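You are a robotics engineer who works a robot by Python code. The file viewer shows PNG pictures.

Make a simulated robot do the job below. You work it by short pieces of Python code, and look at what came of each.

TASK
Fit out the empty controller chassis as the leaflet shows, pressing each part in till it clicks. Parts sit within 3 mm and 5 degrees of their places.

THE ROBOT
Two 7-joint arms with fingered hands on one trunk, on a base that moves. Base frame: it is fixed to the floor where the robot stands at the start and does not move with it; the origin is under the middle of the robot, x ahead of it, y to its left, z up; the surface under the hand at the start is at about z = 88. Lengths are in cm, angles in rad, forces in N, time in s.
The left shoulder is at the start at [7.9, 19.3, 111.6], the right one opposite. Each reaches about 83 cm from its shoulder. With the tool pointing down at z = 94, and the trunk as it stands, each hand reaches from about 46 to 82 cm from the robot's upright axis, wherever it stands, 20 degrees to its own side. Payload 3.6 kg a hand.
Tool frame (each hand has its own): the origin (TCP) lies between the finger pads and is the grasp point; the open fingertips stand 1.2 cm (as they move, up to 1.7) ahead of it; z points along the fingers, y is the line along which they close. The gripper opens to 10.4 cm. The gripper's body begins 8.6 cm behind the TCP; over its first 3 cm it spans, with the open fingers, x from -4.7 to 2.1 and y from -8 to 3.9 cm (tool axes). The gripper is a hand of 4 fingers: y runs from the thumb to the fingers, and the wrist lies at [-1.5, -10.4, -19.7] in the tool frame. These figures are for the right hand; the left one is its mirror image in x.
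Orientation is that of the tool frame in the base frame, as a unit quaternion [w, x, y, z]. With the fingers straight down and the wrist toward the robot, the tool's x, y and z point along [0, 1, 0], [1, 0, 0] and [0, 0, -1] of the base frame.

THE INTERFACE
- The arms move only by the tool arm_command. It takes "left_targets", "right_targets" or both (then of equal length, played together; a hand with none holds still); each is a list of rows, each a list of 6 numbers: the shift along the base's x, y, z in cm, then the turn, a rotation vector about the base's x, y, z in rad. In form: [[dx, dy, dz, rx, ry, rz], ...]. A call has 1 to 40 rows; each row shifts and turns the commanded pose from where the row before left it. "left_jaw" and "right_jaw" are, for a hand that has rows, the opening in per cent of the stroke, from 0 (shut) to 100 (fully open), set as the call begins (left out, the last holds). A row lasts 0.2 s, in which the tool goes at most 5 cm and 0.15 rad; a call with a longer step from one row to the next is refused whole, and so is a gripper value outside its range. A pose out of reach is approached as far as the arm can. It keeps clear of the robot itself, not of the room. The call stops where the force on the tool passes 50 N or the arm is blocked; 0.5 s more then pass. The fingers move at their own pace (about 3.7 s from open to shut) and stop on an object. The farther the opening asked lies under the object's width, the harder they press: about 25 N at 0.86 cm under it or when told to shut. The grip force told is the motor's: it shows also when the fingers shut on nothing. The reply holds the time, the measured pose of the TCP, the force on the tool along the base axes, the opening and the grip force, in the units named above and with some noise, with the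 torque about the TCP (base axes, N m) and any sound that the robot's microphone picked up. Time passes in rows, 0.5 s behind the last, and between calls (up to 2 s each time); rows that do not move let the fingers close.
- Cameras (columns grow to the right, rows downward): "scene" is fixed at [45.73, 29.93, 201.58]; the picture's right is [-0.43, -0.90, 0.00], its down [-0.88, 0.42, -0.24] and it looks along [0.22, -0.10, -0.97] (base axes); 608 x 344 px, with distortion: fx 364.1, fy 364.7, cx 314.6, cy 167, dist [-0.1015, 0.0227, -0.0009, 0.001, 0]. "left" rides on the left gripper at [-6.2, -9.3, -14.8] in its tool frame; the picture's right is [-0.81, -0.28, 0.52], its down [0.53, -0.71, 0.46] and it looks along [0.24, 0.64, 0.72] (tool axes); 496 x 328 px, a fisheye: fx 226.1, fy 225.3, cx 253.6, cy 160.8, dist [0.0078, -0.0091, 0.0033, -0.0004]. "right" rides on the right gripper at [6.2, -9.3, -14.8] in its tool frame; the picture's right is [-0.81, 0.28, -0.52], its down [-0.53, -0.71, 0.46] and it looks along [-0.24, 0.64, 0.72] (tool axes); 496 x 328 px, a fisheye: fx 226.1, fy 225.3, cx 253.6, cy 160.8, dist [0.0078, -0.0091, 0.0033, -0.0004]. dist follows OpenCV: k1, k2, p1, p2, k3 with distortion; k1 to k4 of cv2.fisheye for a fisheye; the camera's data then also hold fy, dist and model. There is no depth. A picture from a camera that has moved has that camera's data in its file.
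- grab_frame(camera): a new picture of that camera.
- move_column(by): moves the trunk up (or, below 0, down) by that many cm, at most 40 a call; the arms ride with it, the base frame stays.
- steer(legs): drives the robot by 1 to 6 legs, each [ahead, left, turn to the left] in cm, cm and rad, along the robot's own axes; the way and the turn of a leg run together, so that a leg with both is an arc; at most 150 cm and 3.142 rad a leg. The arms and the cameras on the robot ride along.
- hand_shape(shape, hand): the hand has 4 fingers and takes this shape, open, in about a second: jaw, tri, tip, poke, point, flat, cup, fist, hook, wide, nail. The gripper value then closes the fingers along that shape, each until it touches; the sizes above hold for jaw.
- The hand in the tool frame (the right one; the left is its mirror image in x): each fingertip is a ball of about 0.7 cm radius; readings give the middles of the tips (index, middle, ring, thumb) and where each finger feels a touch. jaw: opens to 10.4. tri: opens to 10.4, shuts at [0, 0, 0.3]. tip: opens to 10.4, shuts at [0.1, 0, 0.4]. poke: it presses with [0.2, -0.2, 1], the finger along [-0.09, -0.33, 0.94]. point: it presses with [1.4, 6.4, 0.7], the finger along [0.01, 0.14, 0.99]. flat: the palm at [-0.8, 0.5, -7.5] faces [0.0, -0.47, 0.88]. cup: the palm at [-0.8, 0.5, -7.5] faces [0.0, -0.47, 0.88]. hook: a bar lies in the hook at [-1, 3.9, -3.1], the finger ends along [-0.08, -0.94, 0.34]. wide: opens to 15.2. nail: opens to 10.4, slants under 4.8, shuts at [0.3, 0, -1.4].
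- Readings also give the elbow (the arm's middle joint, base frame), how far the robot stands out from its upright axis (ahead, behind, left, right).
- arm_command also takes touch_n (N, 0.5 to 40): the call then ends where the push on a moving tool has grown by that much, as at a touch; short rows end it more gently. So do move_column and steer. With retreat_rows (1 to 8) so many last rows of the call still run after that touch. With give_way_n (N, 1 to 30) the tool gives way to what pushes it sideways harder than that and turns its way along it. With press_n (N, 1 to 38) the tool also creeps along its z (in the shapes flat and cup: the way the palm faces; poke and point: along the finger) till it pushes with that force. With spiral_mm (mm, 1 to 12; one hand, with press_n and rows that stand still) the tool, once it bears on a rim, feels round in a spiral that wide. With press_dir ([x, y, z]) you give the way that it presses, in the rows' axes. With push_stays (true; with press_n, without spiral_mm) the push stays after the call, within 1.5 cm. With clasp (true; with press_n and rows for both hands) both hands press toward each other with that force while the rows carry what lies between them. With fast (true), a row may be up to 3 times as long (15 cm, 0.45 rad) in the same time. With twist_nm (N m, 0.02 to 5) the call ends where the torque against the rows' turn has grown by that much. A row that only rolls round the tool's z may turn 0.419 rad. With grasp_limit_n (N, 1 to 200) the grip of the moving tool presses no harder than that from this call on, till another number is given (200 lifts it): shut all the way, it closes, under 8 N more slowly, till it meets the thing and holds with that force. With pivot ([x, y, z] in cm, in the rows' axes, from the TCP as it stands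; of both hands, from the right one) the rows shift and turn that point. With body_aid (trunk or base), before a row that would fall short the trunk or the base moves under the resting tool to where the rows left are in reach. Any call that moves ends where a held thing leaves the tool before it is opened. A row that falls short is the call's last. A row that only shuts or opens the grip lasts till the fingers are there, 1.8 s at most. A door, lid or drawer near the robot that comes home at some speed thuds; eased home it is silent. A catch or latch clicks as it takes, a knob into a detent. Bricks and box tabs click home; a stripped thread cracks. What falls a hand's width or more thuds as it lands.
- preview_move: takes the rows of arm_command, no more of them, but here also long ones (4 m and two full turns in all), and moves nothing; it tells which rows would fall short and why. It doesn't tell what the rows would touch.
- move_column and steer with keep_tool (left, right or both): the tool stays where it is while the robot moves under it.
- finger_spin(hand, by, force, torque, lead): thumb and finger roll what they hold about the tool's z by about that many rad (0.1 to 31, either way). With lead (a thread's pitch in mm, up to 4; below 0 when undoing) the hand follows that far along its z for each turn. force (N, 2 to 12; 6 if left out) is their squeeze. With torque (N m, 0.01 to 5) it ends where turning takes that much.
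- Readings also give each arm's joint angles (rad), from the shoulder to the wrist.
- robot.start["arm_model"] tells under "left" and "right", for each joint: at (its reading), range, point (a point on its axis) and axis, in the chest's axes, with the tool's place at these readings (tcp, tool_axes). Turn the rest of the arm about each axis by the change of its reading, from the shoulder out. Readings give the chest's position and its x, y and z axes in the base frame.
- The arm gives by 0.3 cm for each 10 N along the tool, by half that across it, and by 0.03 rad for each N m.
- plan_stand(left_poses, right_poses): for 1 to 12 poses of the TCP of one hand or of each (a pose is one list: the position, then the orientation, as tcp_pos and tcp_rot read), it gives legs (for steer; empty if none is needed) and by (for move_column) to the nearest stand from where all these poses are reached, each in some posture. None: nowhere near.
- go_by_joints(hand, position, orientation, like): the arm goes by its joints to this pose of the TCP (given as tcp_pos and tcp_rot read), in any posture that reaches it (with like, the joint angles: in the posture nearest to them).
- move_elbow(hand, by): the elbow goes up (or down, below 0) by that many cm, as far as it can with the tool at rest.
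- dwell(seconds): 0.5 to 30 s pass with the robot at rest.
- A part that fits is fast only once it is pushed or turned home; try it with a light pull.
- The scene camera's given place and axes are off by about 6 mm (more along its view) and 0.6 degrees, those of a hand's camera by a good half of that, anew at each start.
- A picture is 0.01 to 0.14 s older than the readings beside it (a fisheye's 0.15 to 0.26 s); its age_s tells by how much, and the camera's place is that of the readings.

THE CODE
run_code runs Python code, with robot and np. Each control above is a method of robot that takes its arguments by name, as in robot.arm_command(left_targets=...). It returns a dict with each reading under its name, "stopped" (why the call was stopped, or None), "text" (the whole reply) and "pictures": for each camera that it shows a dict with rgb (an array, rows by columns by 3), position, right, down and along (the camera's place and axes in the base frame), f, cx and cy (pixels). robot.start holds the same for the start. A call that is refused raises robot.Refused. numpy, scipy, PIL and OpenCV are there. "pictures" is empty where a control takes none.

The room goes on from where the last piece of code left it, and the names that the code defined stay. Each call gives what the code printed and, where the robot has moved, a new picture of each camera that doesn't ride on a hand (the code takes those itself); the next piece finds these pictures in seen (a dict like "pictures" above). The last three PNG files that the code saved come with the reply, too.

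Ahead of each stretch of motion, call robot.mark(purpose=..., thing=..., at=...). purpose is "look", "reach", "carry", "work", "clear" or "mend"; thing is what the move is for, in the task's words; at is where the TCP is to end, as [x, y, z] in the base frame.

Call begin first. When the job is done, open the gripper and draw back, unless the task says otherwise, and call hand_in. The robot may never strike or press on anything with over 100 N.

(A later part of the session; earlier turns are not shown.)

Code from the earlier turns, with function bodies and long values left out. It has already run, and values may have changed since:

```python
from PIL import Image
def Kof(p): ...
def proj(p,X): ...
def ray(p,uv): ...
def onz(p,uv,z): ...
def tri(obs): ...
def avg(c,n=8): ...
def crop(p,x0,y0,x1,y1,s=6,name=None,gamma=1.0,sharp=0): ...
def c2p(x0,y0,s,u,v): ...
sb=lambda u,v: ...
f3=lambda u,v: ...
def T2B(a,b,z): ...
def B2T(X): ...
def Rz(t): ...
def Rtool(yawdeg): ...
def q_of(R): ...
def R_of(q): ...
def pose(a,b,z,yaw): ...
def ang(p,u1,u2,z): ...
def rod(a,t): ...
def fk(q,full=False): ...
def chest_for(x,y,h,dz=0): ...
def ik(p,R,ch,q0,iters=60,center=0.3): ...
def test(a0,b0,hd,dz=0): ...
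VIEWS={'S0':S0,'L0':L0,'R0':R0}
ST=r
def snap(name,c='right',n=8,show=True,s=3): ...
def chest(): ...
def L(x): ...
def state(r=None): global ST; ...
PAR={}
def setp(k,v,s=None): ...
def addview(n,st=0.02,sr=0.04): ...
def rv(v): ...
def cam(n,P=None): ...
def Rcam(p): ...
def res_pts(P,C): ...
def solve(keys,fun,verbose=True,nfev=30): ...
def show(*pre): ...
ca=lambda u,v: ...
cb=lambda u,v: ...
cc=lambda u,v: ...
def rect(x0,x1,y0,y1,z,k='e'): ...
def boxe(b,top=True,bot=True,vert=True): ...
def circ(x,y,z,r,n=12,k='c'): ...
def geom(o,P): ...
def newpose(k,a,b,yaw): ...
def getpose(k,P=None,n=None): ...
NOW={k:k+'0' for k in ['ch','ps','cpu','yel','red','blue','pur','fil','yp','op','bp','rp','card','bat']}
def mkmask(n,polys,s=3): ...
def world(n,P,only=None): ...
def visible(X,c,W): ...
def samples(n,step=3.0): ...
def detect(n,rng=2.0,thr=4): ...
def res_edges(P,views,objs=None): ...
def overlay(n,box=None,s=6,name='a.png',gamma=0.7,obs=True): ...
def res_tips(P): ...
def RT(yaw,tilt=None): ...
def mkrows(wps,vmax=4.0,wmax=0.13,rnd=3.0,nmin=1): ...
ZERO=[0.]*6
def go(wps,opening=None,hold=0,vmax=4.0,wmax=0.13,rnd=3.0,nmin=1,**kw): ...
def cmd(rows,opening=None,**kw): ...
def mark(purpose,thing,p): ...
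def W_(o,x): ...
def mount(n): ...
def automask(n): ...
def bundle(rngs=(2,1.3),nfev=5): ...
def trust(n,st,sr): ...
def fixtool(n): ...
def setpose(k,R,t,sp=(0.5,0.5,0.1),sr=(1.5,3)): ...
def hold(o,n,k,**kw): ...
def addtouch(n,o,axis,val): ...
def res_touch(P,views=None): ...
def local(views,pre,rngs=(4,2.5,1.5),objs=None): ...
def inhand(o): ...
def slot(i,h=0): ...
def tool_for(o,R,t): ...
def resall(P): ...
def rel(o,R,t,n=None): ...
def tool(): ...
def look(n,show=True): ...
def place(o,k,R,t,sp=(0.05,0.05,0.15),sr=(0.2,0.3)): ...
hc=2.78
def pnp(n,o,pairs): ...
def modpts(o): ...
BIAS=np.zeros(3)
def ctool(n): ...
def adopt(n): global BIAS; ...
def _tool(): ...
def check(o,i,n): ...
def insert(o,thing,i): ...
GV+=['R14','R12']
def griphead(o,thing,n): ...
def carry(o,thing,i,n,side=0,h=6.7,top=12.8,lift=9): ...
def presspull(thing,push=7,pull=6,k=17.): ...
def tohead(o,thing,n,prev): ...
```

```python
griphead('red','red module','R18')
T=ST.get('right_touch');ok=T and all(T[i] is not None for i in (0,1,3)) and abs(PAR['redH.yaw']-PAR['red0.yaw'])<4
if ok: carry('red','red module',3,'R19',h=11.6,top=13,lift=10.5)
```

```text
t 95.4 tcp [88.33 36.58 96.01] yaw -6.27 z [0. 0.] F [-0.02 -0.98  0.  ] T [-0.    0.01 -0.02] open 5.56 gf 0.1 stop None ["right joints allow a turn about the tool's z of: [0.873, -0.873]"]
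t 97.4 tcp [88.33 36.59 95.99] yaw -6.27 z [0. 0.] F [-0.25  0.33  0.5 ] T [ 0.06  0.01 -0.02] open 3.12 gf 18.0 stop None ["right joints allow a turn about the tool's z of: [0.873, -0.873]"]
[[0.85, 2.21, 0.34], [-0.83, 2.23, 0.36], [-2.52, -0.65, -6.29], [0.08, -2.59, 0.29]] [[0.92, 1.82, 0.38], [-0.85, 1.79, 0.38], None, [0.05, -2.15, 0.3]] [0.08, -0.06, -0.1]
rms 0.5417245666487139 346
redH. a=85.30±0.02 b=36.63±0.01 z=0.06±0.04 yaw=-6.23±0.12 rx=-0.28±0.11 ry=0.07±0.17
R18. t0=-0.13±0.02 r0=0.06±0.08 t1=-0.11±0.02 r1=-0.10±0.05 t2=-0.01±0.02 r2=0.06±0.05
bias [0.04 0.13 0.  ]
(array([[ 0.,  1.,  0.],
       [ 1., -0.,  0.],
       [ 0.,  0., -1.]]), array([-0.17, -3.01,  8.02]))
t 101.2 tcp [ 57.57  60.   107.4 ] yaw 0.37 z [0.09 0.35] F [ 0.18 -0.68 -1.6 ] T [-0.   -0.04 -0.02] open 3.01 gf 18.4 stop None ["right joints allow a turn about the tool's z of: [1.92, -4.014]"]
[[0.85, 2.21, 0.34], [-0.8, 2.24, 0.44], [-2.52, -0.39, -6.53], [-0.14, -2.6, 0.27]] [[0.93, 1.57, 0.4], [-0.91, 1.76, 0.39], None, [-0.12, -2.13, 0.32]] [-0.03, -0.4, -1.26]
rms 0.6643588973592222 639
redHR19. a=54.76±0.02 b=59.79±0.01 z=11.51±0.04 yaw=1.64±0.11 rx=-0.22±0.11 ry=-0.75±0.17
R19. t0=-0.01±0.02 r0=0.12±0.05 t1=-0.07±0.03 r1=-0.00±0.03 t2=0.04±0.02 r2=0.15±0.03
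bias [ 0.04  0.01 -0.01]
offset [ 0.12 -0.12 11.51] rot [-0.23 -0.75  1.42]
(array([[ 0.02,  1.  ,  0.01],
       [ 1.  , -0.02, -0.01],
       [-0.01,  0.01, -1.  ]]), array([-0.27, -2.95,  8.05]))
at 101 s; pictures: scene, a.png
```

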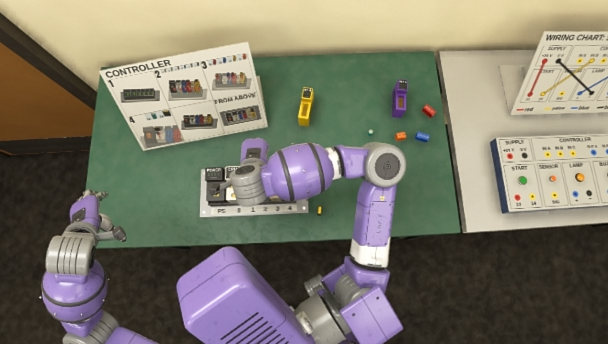

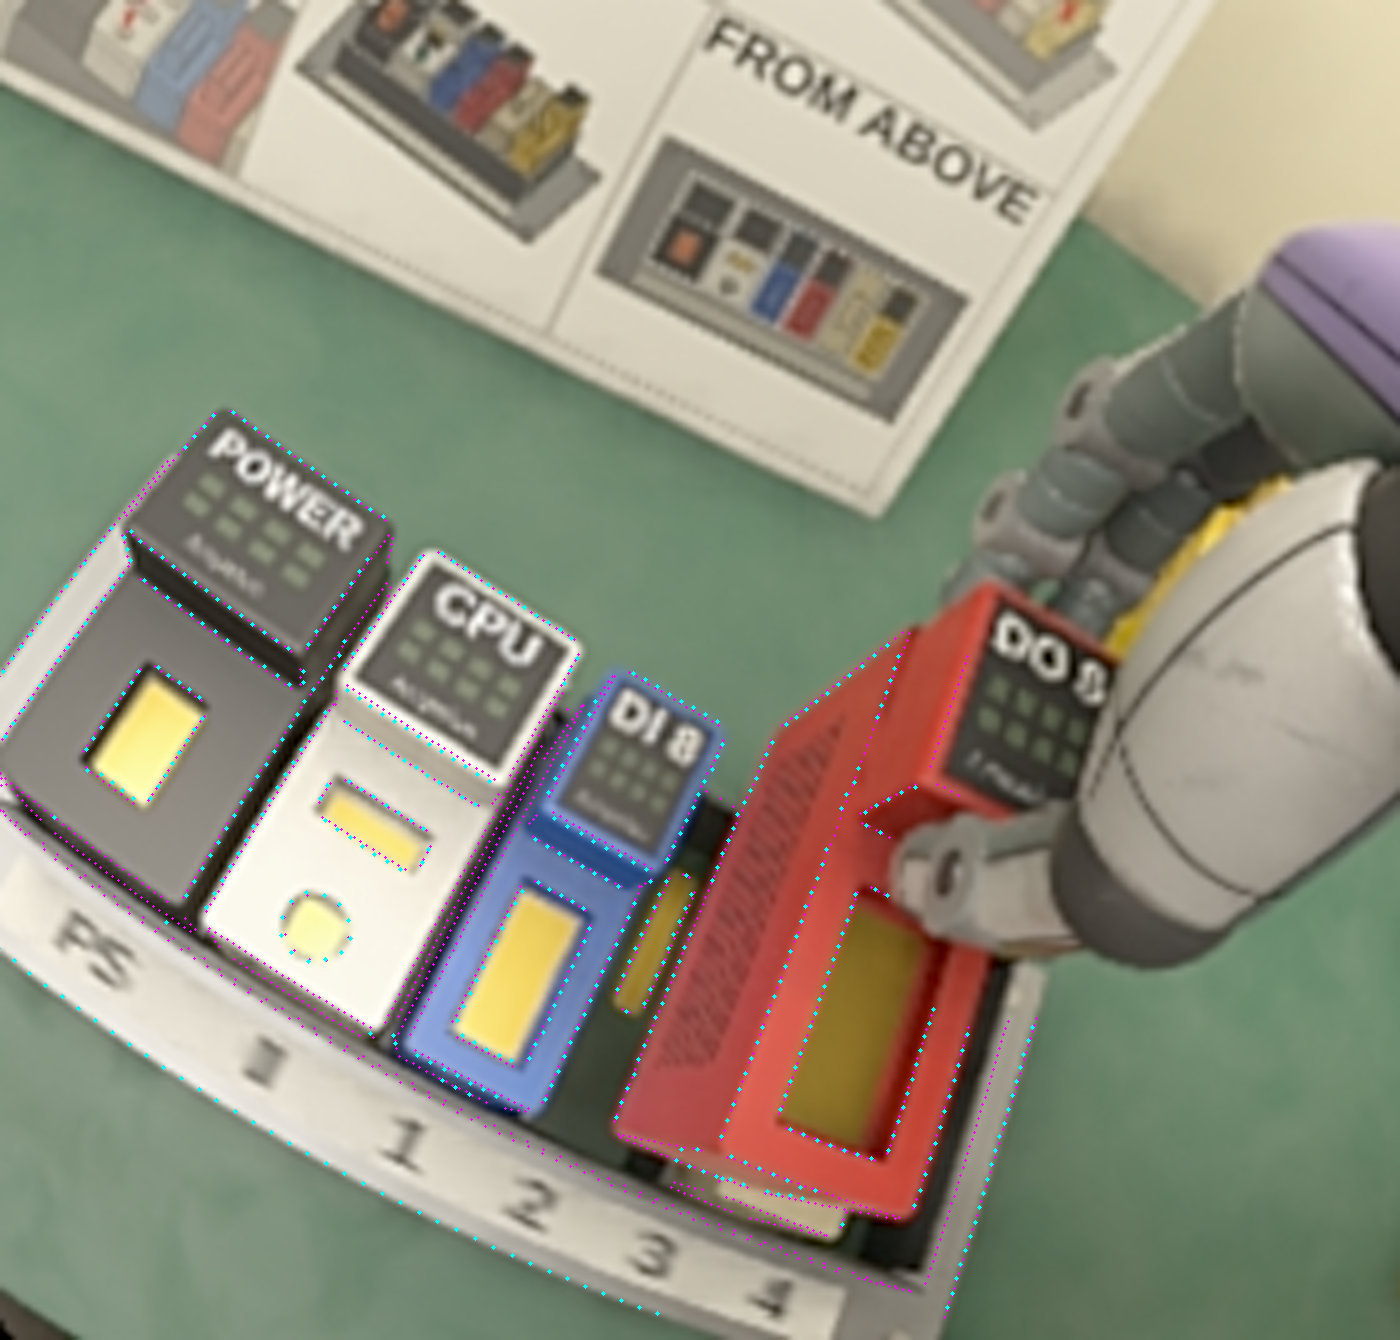

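```python
def insert(o,thing,i,h=5.8):
    p1,Rg=tool_for(o,*slot(i,h));p2,_=tool_for(o,*slot(i,1.0))
    mark('carry',thing,p2)
    go([(p1,Rg),(p2,Rg)],vmax=0.5,wmax=0.03,rnd=0.2,touch_n=9)
    rel(o,*slot(i));print(ST['right_fingertips'],ST.get('right_touch'))
    return 'snap' in ST['text'] or 'click' in ST['text']
if insert('red','red module',3,10.6):
    presspull('red module');rel('red',*slot(3))
```

```text
t 106.7 tcp [57.5  60.08 97.59] yaw -1.11 z [-0.72  0.77] F [-2.35 -1.64  1.6 ] T [-0.04  0.    0.01] open 3.04 gf 18.2 stop stopped in row 24 (right hand): the force on the tool changed by as much as was asked; the commanded pose now lies on the row's line, as far along as the tool got ["right joints allow a turn about the tool's z of: [1.745, -4.363]", 'heard: snap', "stopped in row 24 (right hand): the force on the tool changed by as much as was asked; the commanded pose now lies on the row's line, as far along as the tool got"]
offset [-0.14  0.07  1.7 ] rot [ 0.4  -0.03 -0.18]
[[0.89, 2.1, 0.45], [-0.79, 2.14, 0.28], [-2.52, -0.39, -6.53], [-0.17, -2.69, 0.29]] [[0.86, 1.67, 0.37], [-0.92, 1.67, 0.36], None, [0.01, -2.18, 0.23]]
t 108.5 tcp [57.65 60.06 97.66] yaw -1.18 z [-0.79  0.67] F [-0.6  -2.96 -6.8 ] T [ 0.02 -0.04 -0.01] open 3.03 gf 18.1 stop None ["right joints allow a turn about the tool's z of: [1.745, -4.363]"]
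mean [-1.61, -1.91, -6.21] [[0.88, 1.7, 0.44], [-0.82, 1.69, 0.36], None, [0.02, -2.21, 0.34]]
offset [-0.    0.04  1.78] rot [ 0.31  0.04 -0.24]
at 109 s; pictures: scene
```

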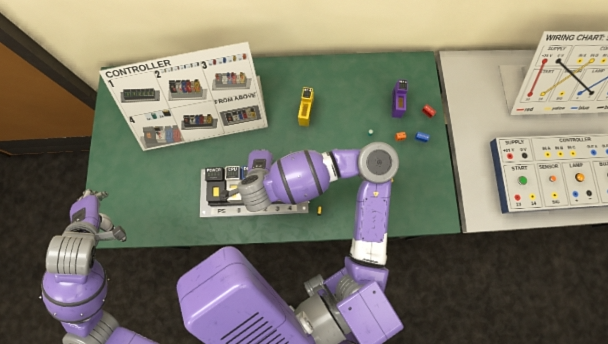

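```python
place('red','red1',*slot(3,1.6))
tohead('yel','yellow module','R20','red module')
assert np.linalg.norm(BIAS)<0.4
griphead('yel','yellow module','R21')
T=ST.get('right_touch');ok=T and all(T[i] is not None for i in (0,1,3)) and abs(PAR['yelH.yaw']-PAR['yel0.yaw'])<4
if ok: carry('yel','yellow module',5,'R22',side=-0.7,h=6.7,top=8.3,lift=6)
```

```text
t 110.5 tcp [57.65 60.07 97.66] yaw -1.11 z [-0.72  0.77] F [-0.49  0.12  0.8 ] T [-0.01 -0.04 -0.03] open 5.52 gf 0.0 stop None ["right joints allow a turn about the tool's z of: [1.745, -4.363]"]
t 113.2 tcp [ 82.26  45.49 100.21] yaw -11.76 z [-0.07 -0.09] F [-1.17 -0.06 -0.8 ] T [0.03 0.02 0.01] open 5.55 gf 0.1 stop None ["right joints allow a turn about the tool's z of: [1.047, -1.571]"]
[[0.86, 3.46, 0.46], [-0.82, 3.37, 0.43], [-2.54, -0.73, -5.61], [-0.09, -3.59, 0.3]]
rms 0.7283197090059265 241
R20. t0=0.01±0.02 r0=0.02±0.07 t1=0.04±0.03 r1=-0.24±0.05 t2=0.15±0.03 r2=0.05±0.04
bias [ 0.06 -0.15 -0.08]
t 114.4 tcp [82.2  45.63 95.93] yaw -11.76 z [-0.07 -0.09] F [-0.64  0.49  0.8 ] T [-0.01  0.02  0.  ] open 5.55 gf 0.1 stop None ["right joints allow a turn about the tool's z of: [1.047, -1.571]"]
t 116.2 tcp [82.19 45.62 95.91] yaw -11.76 z [-0.07 -0.09] F [-0.08  0.18 -0.3 ] T [ 0.03 -0.01  0.02] open 3.13 gf 17.6 stop None ["right joints allow a turn about the tool's z of: [1.047, -1.571]"]
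[[0.84, 2.17, 0.41], [-0.93, 2.15, 0.43], [-2.5, -0.69, -6.03], [-0.01, -2.55, 0.25]] [[0.74, 1.82, 0.47], [-0.86, 1.7, 0.42], None, [-0.02, -2.24, 0.29]] [0.25, -0.09, 0.02]
rms 0.4510918755168928 206
yelH. a=79.43±0.05 b=46.15±0.08 z=0.06±0.06 yaw=-11.74±0.13 rx=-0.01±0.13 ry=-0.04±0.16
R21. t0=0.04±0.07 r0=0.04±0.08 t1=0.10±0.07 r1=-0.04±0.08 t2=-0.04±0.07 r2=0.02±0.08
bias [-0.12 -0.08  0.01]
(array([[ 0.,  1., -0.],
       [ 1., -0.,  0.],
       [ 0., -0., -1.]]), array([-0.06, -3.07,  7.88]))
t 119.1 tcp [ 57.56  51.75 102.52] yaw -0.04 z [-0.1   0.06] F [ 0.39 -0.16 -0.6 ] T [ 0.01 -0.02  0.03] open 3.13 gf 18.1 stop None ["right joints allow a turn about the tool's z of: [1.745, -4.189]"]
[[0.84, 2.17, 0.41], [-0.93, 2.15, 0.43], [-2.49, -0.43, -6.61], [-0.01, -2.55, 0.25]] [[0.79, 1.73, 0.41], [-0.88, 1.73, 0.36], None, [-0.03, -2.16, 0.37]] [0.07, 0.22, -1.52]
rms 0.7600184745471716 914
yelHR22. a=54.66±0.02 b=51.55±0.01 z=6.91±0.04 yaw=0.20±0.11 rx=0.15±0.11 ry=0.08±0.15
R22. t0=0.08±0.01 r0=-0.07±0.04 t1=0.01±0.02 r1=0.18±0.03 t2=-0.05±0.01 r2=0.18±0.03
bias [-0.01 -0.01  0.06]
offset [-0.   -0.78  6.91] rot [ 0.15  0.08 -0.02]
(array([[ 0.,  1., -0.],
       [ 1., -0., -0.],
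       [-0., -0., -1.]]), array([-0.07, -3.04,  7.89]))
at 119 s; pictures: scene, b.png, a.png
```

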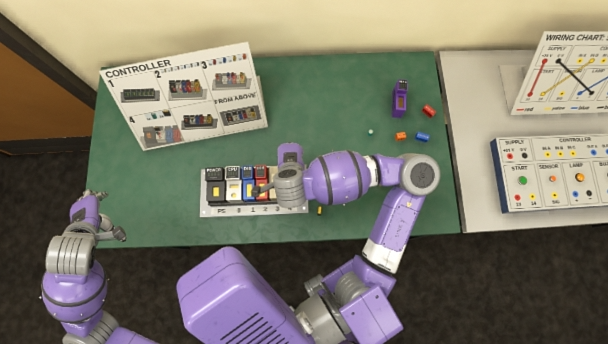

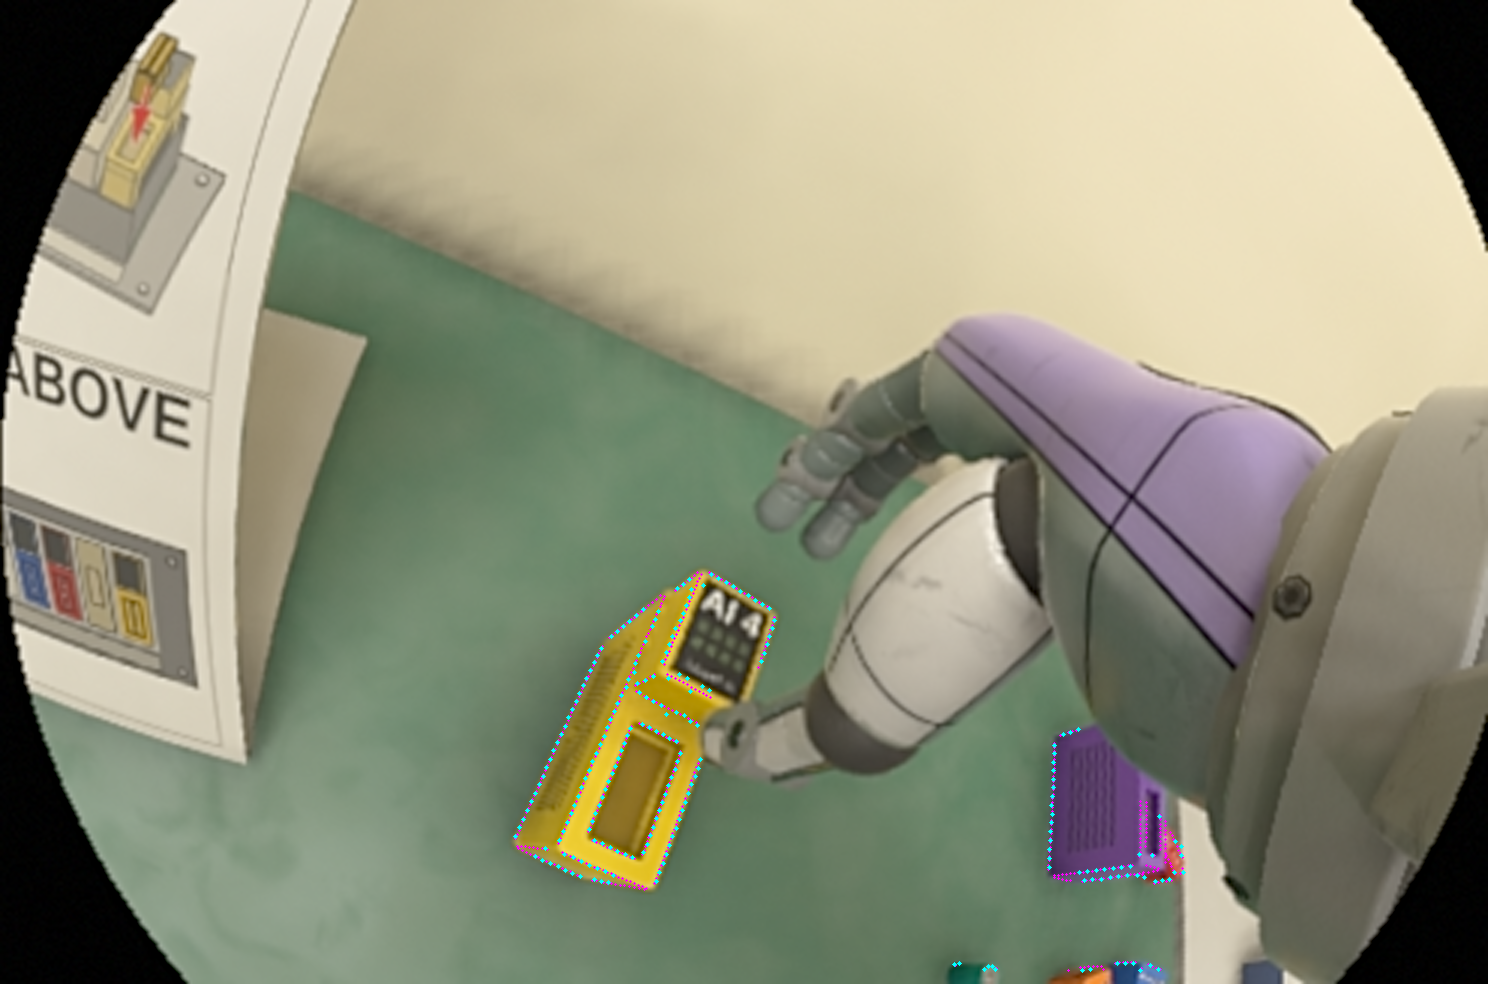

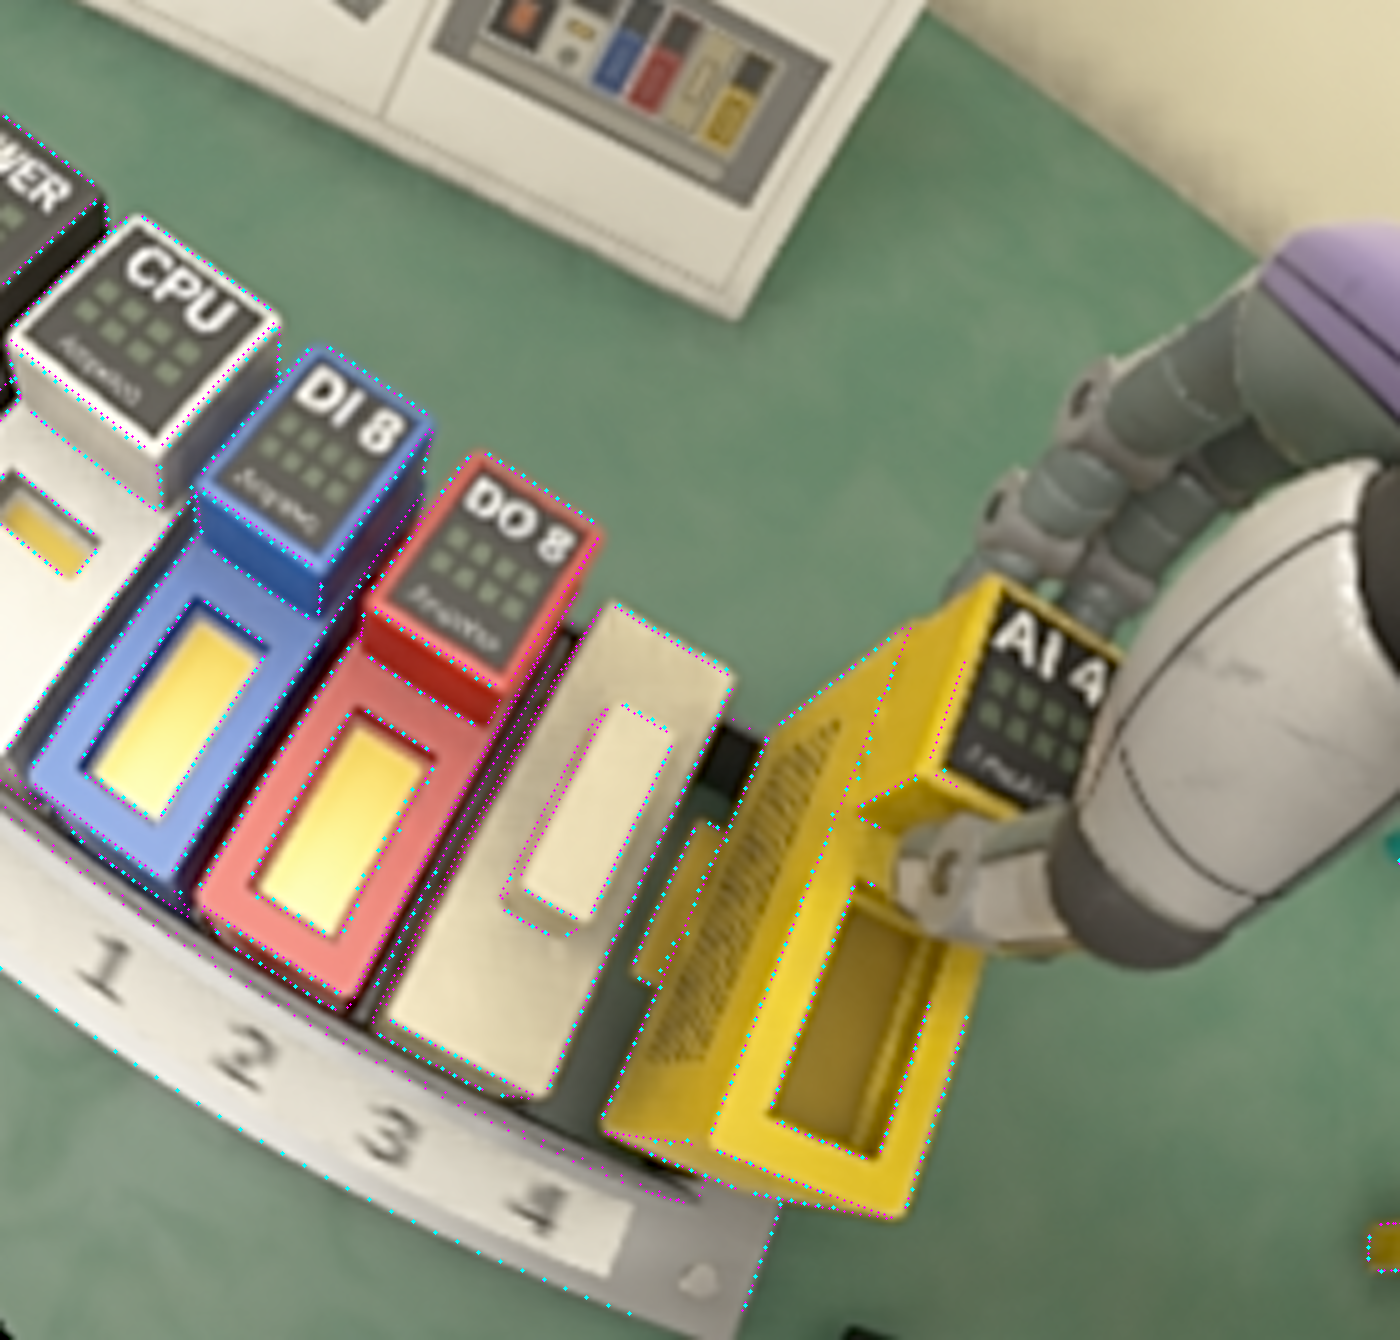

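```python
if insert('yel','yellow module',5):
    presspull('yellow module');rel('yel',*slot(5))
a=crop(VIEWS['R20'],0,0,90,110,10,sharp=0.6);b=crop(VIEWS['R20'],0,130,90,240,10,sharp=0.6);Image.fromarray(np.hstack([a,b])).save('a.png')
crop(VIEWS['R21'],0,0,496,328,3,'b.png',sharp=0.6)
```

```text
t 122.6 tcp [57.61 52.48 97.38] yaw -0.04 z [-0.1   0.06] F [-0.74 -2.37  2.  ] T [ 0.   -0.03 -0.01] open 3.08 gf 17.4 stop stopped in row 15 (right hand): the force on the tool changed by as much as was asked; the commanded pose now lies on the row's line, as far along as the tool got ["right joints allow a turn about the tool's z of: [1.396, -4.363]", 'heard: snap', "stopped in row 15 (right hand): the force on the tool changed by as much as was asked; the commanded pose now lies on the row's line, as far along as the tool got"]
offset [-0.11  0.08  1.68] rot [ 0.17  0.01 -0.23]
[[0.84, 2.17, 0.41], [-0.93, 2.15, 0.43], [-2.49, -0.43, -6.61], [-0.12, -2.58, 0.27]] [[0.75, 1.68, 0.41], [-0.87, 1.77, 0.43], None, [-0.1, -2.16, 0.31]]
t 124.4 tcp [57.53 52.48 97.53] yaw -0.04 z [-0.16 -0.03] F [-0.85 -2.63 -7.3 ] T [ 0.   -0.09  0.03] open 3.07 gf 18.1 stop None ["right joints allow a turn about the tool's z of: [1.745, -4.363]"]
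mean [-1.44, -2.0, -6.62] [[0.86, 1.76, 0.42], [-0.87, 1.83, 0.47], None, [-0.07, -2.08, 0.4]]
offset [-0.2   0.07  1.84] rot [ 0.08  0.07 -0.23]
at 124 s; pictures: scene, a.png, b.png
```

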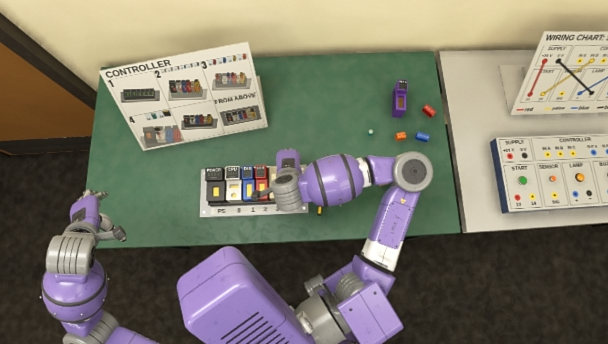

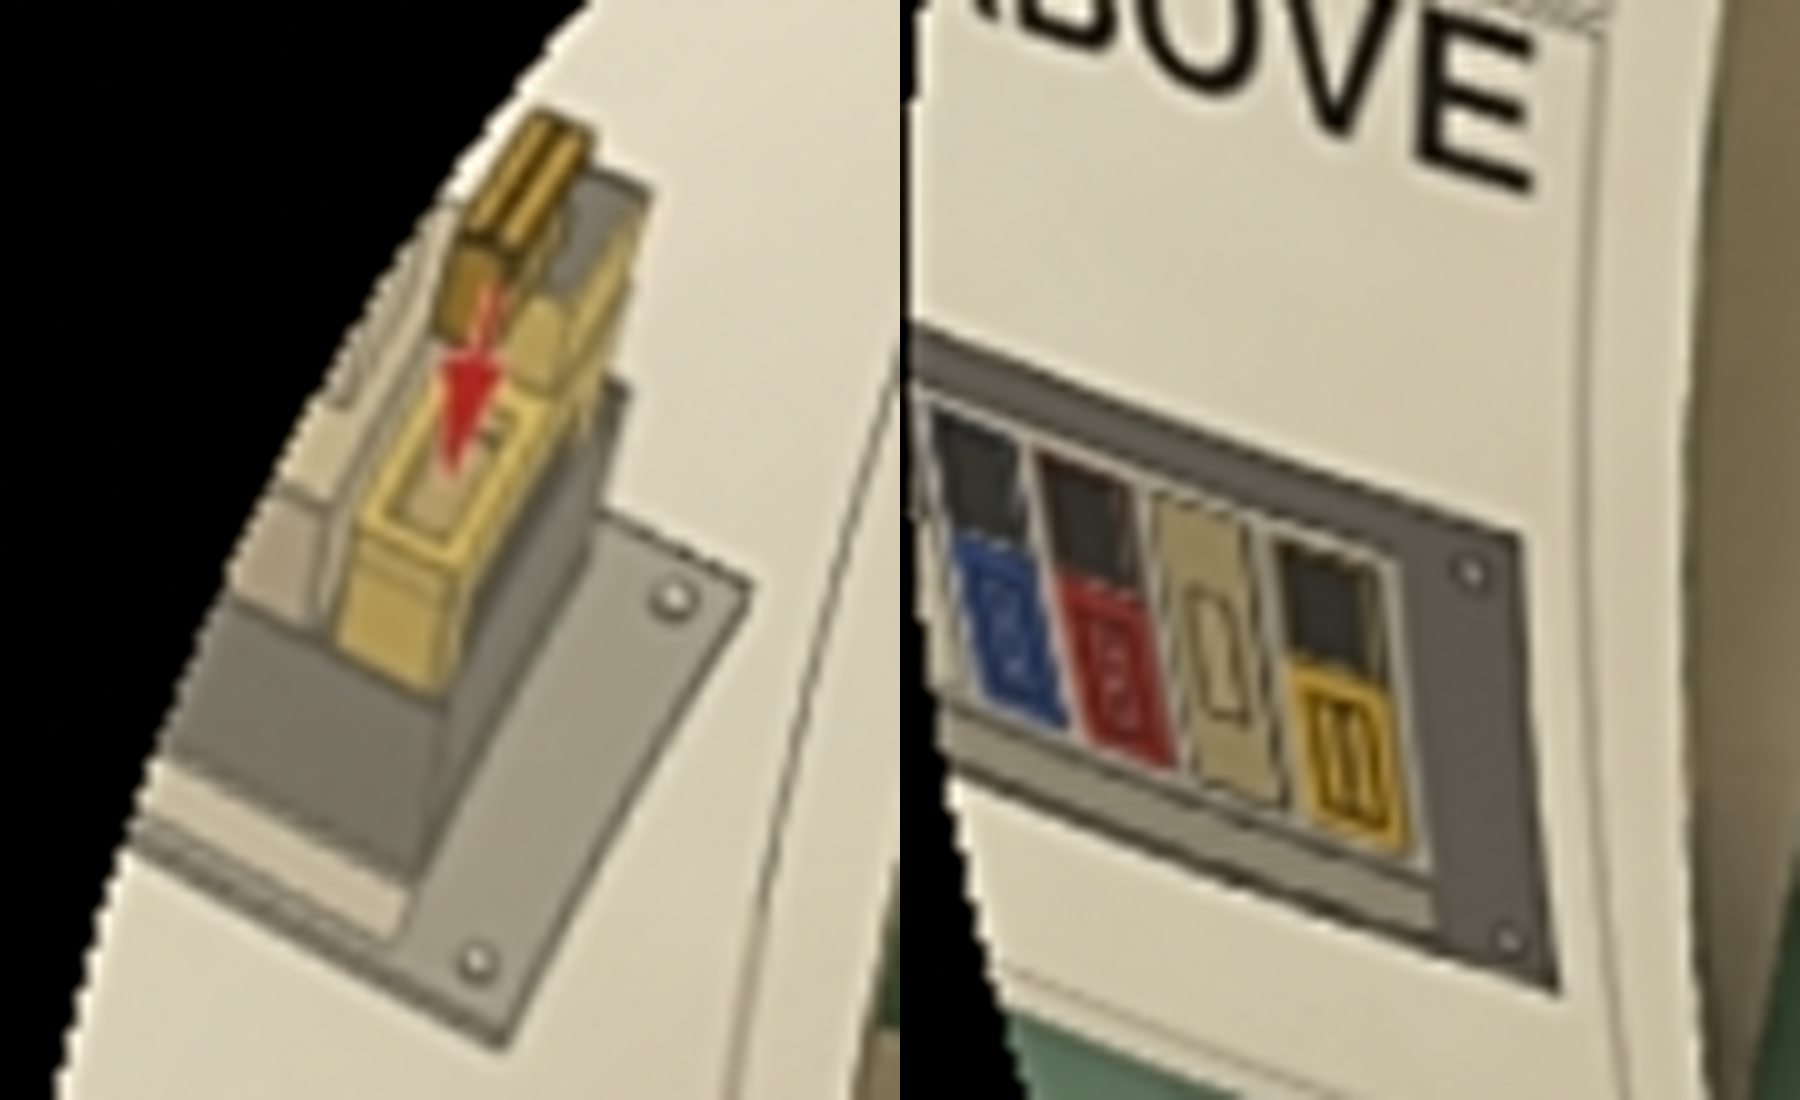

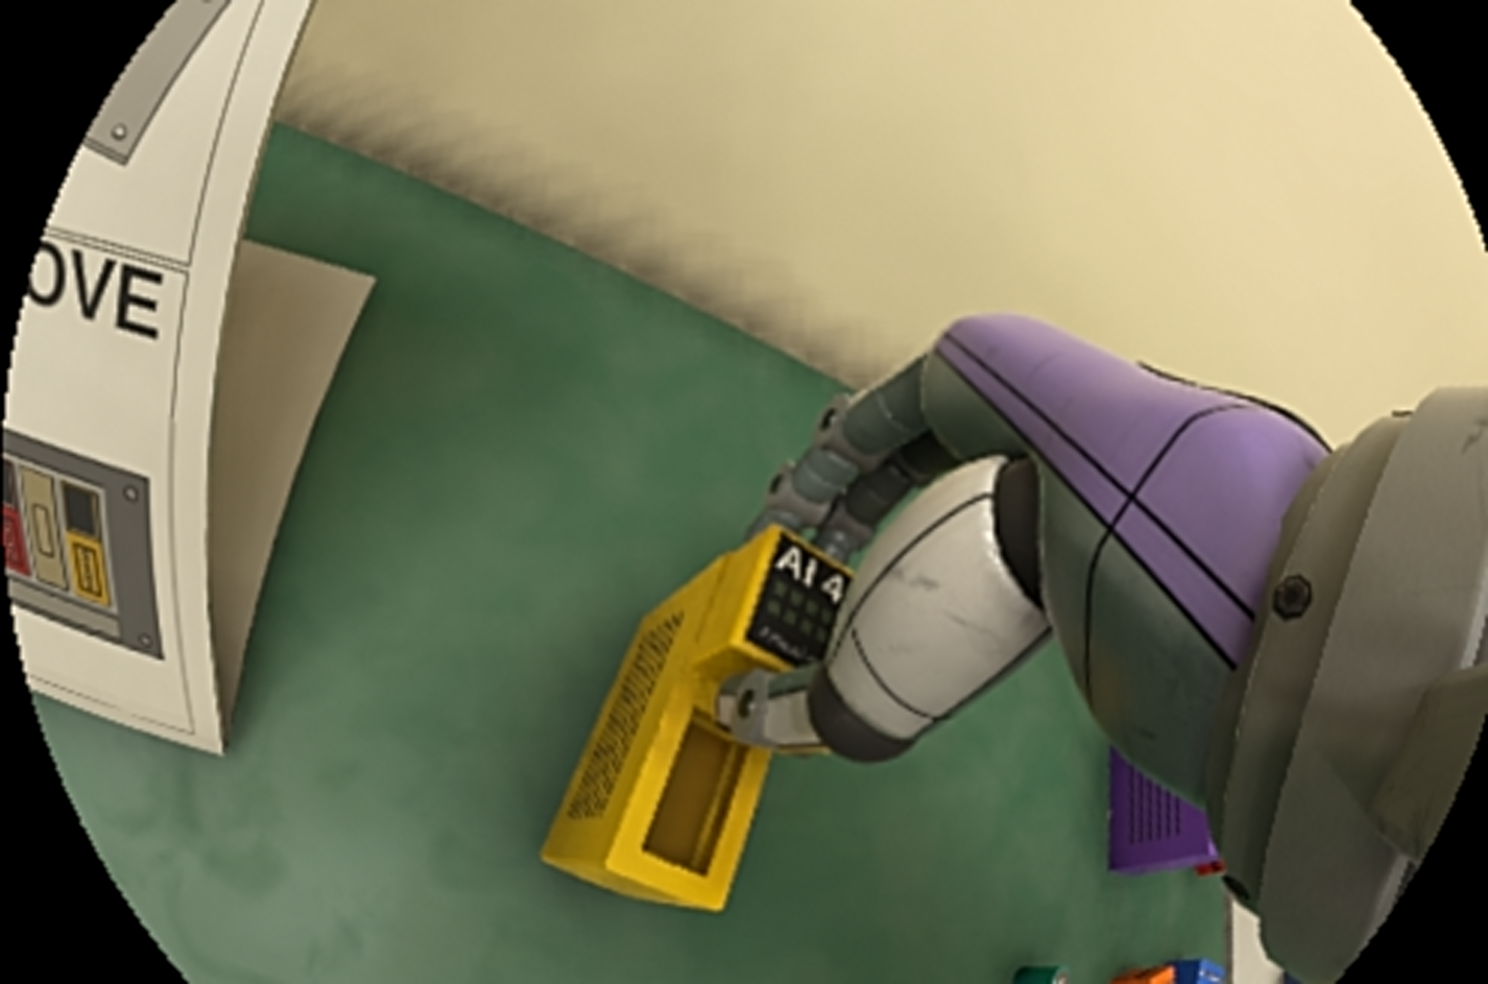

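```python
place('yel','yel1',*slot(5,1.6))
def intool(n,uv,x):
    c=cam(n);Rt,pt=ctool(n);o=Rt.T@(c['position']-pt);d=Rt.T@ray(c,uv)[0];return o+d*(x-o[0])/d[0]
f=lambda u,v:c2p(120,80,6,u,v)
for nm,uv,xs in [('DIP',f(815,583),(1.0,1.3)),('PIP',f(925,440),(1.4,1.8)),('thumb IP',f(800,845),(0.6,0.9,1.2)),('thumb low',f(815,920),(0.3,0.9))]:
    print(nm,[intool('R11',uv,x) for x in xs])
print(VIEWS['R11']['tips'])
GV+=['R16','R19','R22','R17'];GV.remove('R2');bundle((1.5,));show('right.','D.',*[NOW[o]+'.' for o in NOW])
p=snap('L2','left',show=False);crop(p,300,120,496,328,6,'a.png',sharp=1.0,gamma=0.7)
crop(VIEWS['R11'],220,130,310,250,11,'b.png',sharp=0.6,gamma=0.8)
```

```text
DIP [array([1.  , 2.19, 0.26]), array([ 1.3 ,  1.57, -0.53])]
PIP [array([ 1.4 ,  2.71, -2.77]), array([ 1.8 ,  1.77, -3.66])]
thumb IP [array([ 0.6 , -2.31, -1.12]), array([ 0.9 , -2.66, -1.79]), array([ 1.2 , -3.01, -2.45])]
thumb low [array([ 0.3 , -3.24, -1.48]), array([ 0.9 , -3.82, -2.71])]
[[ 0.49  0.72  0.45]
 [-1.42  0.64  0.31]
 [-2.55 -0.68 -6.38]
 [-0.08 -1.61  0.32]]
rms 0.5889514312659718 9569
right. t0=-0.49±0.05 r0=0.00±0.04 t1=0.11±0.05 r1=0.09±0.03 t2=0.44±0.08 r2=-0.04±0.04
D. zt=87.87±0.10 L=9.46±0.01 H=6.51±0.01 HH=8.90±0.01 hx0=0.94±0.01 hx1=4.73±0.01 hin=0.16±0.00 Wps=5.41±0.01 Wcpu=4.46±0.01 Wio=3.21±0.00 sx=-1.97±0.01 sLio=4.03±0.01 sWio=1.82±0.01 sxps=-1.96±0.01 sLps=2.85±0.01 sWps=1.86±0.01 cx=-0.71±0.01 cL=1.04±0.01 cW=2.64±0.02 bx=-3.42±0.01 br=0.73±0.00 fH=6.46±0.03 fhL=3.80±0.02 fhW=1.32±0.01 fHH=8.83±0.03 pL=3.91±0.03 pW=1.80±0.02 pH=2.62±0.02 oL=2.78±0.09 oW=1.88±0.06 oH=2.58±0.06 kL=2.52±0.02 kW=0.82±0.01 kH=2.90±0.02 btr=0.62±0.01 btH=2.28±0.02 plx0=-8.46±0.01 plx1=6.95±0.02 plY=16.97±0.01 plH=0.49±0.02 cX=5.33±0.01 cY=13.30±0.01 cH=5.12±0.02 wt=0.30±0.50 d1=7.09±0.01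 d2=2.08±0.01 dp=3.79±0.00 fz=1.49±0.04 g0=10.10±0.03 g1=4.59±0.01 g2=0.18±0.01 gx0=-0.52±0.02 gx1=4.04±0.02 gw=0.43±0.00
ch0. a=54.63±0.02 b=63.52±0.02 yaw=0.23±0.04
ps1. a=54.53±0.02 b=73.61±0.02 z=1.57±0.02 yaw=0.19±0.08 rx=0.01±0.12 ry=0.11±0.09
cpu1. a=54.58±0.02 b=68.13±0.02 z=1.65±0.02 yaw=-0.12±0.09 rx=0.21±0.14 ry=-0.39±0.09
yel1. a=54.66±0.00 b=52.33±0.00 z=1.60±0.00 yaw=0.22±0.00 rx=0.00±0.00 ry=0.00±0.00
red1. a=54.62±0.02 b=59.94±0.03 z=1.66±0.04 yaw=-0.01±0.14 rx=-0.01±0.17 ry=-0.27±0.13
blue1. a=54.59±0.02 b=63.69±0.02 z=1.73±0.03 yaw=0.34±0.11 rx=0.14±0.15 ry=-0.34±0.12
pur0. a=81.38±0.04 b=15.44±0.04 yaw=-7.36±0.14
fil1. a=54.63±0.02 b=56.19±0.03 z=1.75±0.04 yaw=0.34±0.14 rx=0.14±0.15 ry=-0.07±0.12
yp0. a=55.05±0.03 b=22.02±0.03 yaw=-78.28±0.55
op0. a=69.51±0.06 b=15.74±0.06 yaw=-77.28±2.18
bp0. a=68.94±0.05 b=8.70±0.06 yaw=70.45±1.47
rp0. a=77.97±0.06 b=5.28±0.05 yaw=42.81±1.75
card0. a=46.55±0.02 b=43.14±0.02 yaw=-9.69±0.41
bat0. a=71.25±0.04 b=25.48±0.03 yaw=-0.04±10.00
at 124 s; pictures: a.png, b.png
```

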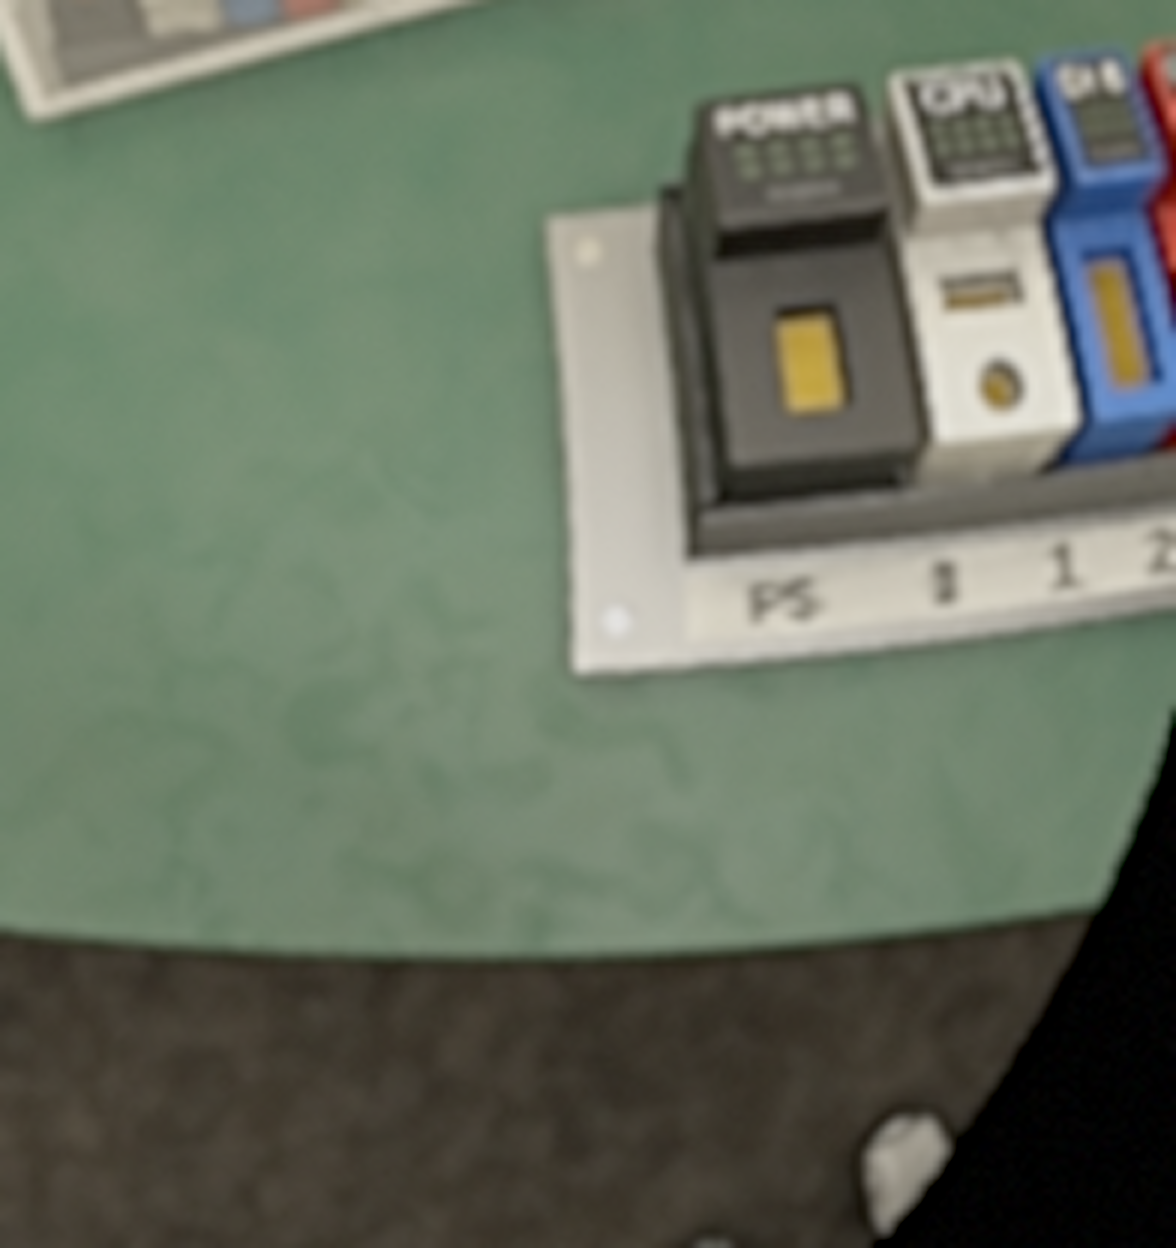

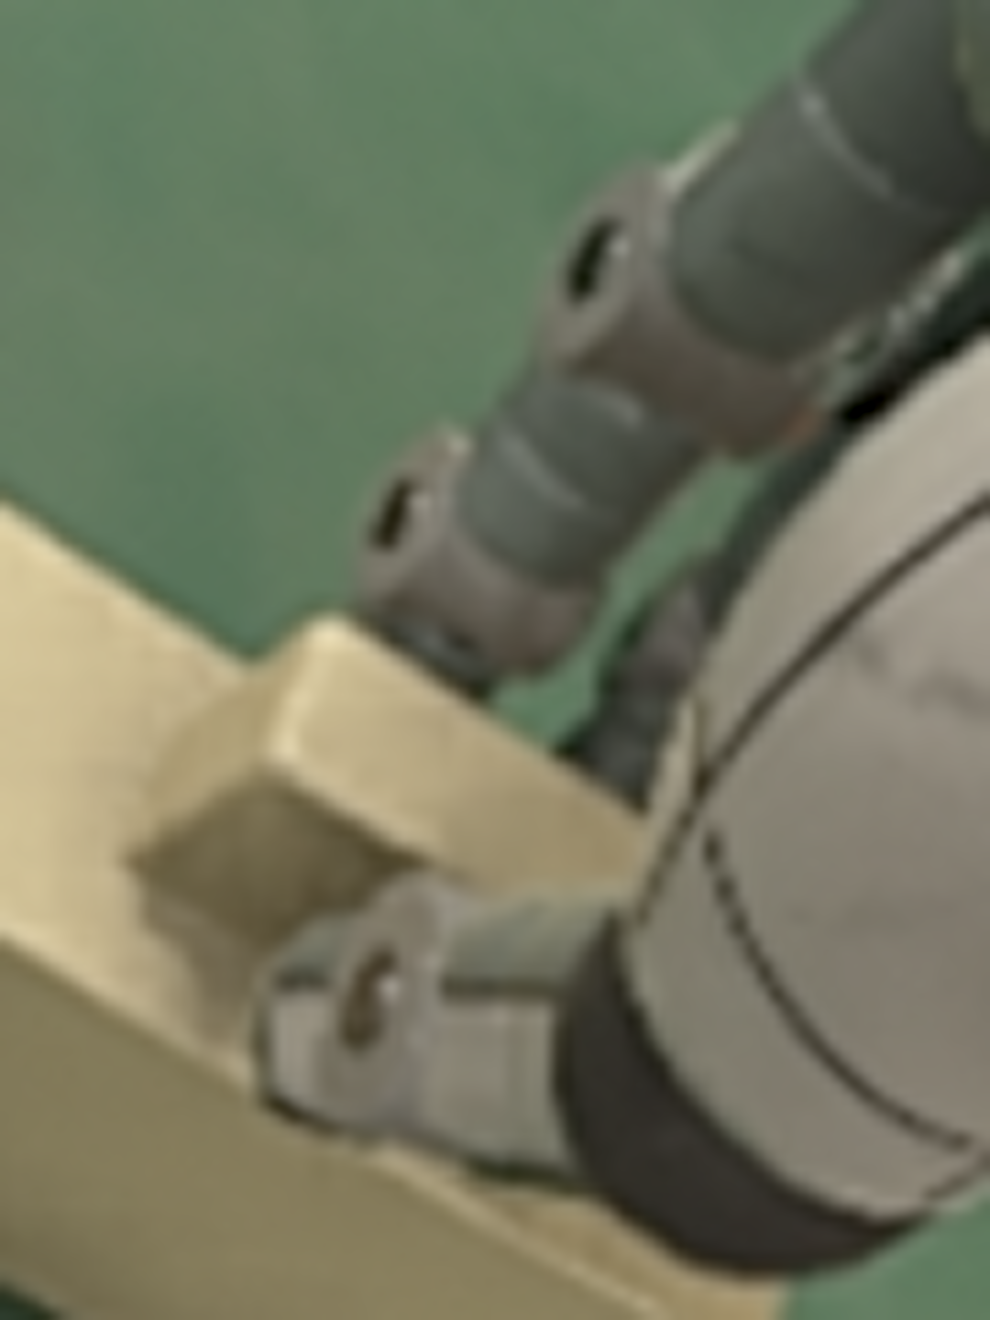

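```python
def topart(o,thing,n,prev,yaw,rel_open,opening=3.4,h=6.0,high=11,mid=()):
    p0=tool()[1]
    mark('clear',prev,p0+[0,0,4])
    cmd([ZERO],opening=rel_open);print(ST['right_fingertips'],ST.get('right_touch'))
    g=W_(o,[0,0,h])
    wps=[*mid,(W_(o,[0,0,high]),RT(yaw)),(g,None)]
    cmd([[0,0,0.8,0,0,0],[0,0,1.4,0,0,0]])
    mark('reach',thing,g)
    go([(p0+[0,0,5],None)]+wps,rnd=2.0,hold=3,opening=opening)
    print(ST['right_fingertips'])
    look(n,show=False);trust(n,0.1,0.1);local([n],[n,NOW[o]],rngs=(3,2,1.3));adopt(n);overlay(n,None,3,'b.png');overlay(n,(190,150,300,270),10,'a.png')
topart('op','orange plug','R23','yellow module',PAR['op0.yaw']+90,5.0)
```

```text
t 126.7 tcp [57.52 52.46 97.51] yaw -0.04 z [-0.1   0.06] F [ 0.24  0.21 -0.5 ] T [ 0.02 -0.01 -0.01] open 4.96 gf 0.0 stop None ["right joints allow a turn about the tool's z of: [1.396, -4.363]"]
[[0.98, 3.21, 0.47], [-0.82, 3.2, 0.39], [-2.43, -0.74, -5.61], [0.0, -3.4, 0.3]] None
t 127.4 tcp [57.6  52.44 99.98] yaw -0.04 z [-0.1   0.06] F [ 0.26 -0.11  0.3 ] T [-0.02  0.   -0.02] open 4.98 gf 0.1 stop None ["right joints allow a turn about the tool's z of: [1.745, -4.363]"]
t 130.9 tcp [69.4  15.83 93.94] yaw 12.99 z [ 0.05 -0.41] F [-0.38 -0.38 -0.4 ] T [-0.03 -0.03  0.  ] open 3.25 gf 0.1 stop None ["right joints allow a turn about the tool's z of: [2.967, -1.92]"]
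[[0.94, 2.4, 0.4], [-0.91, 2.42, 0.45], [-2.5, -0.65, -5.49], [0.02, -2.5, 0.3]]
rms 0.8286610904898731 150
R23. t0=0.04±0.03 r0=-0.02±0.07 t1=0.07±0.03 r1=0.02±0.08 t2=-0.06±0.02 r2=-0.00±0.06
op0. a=69.54±0.02 b=15.73±0.02 yaw=-82.69±0.78
bias [-0.06 -0.06  0.03]
at 131 s; pictures: scene, b.png, a.png
```

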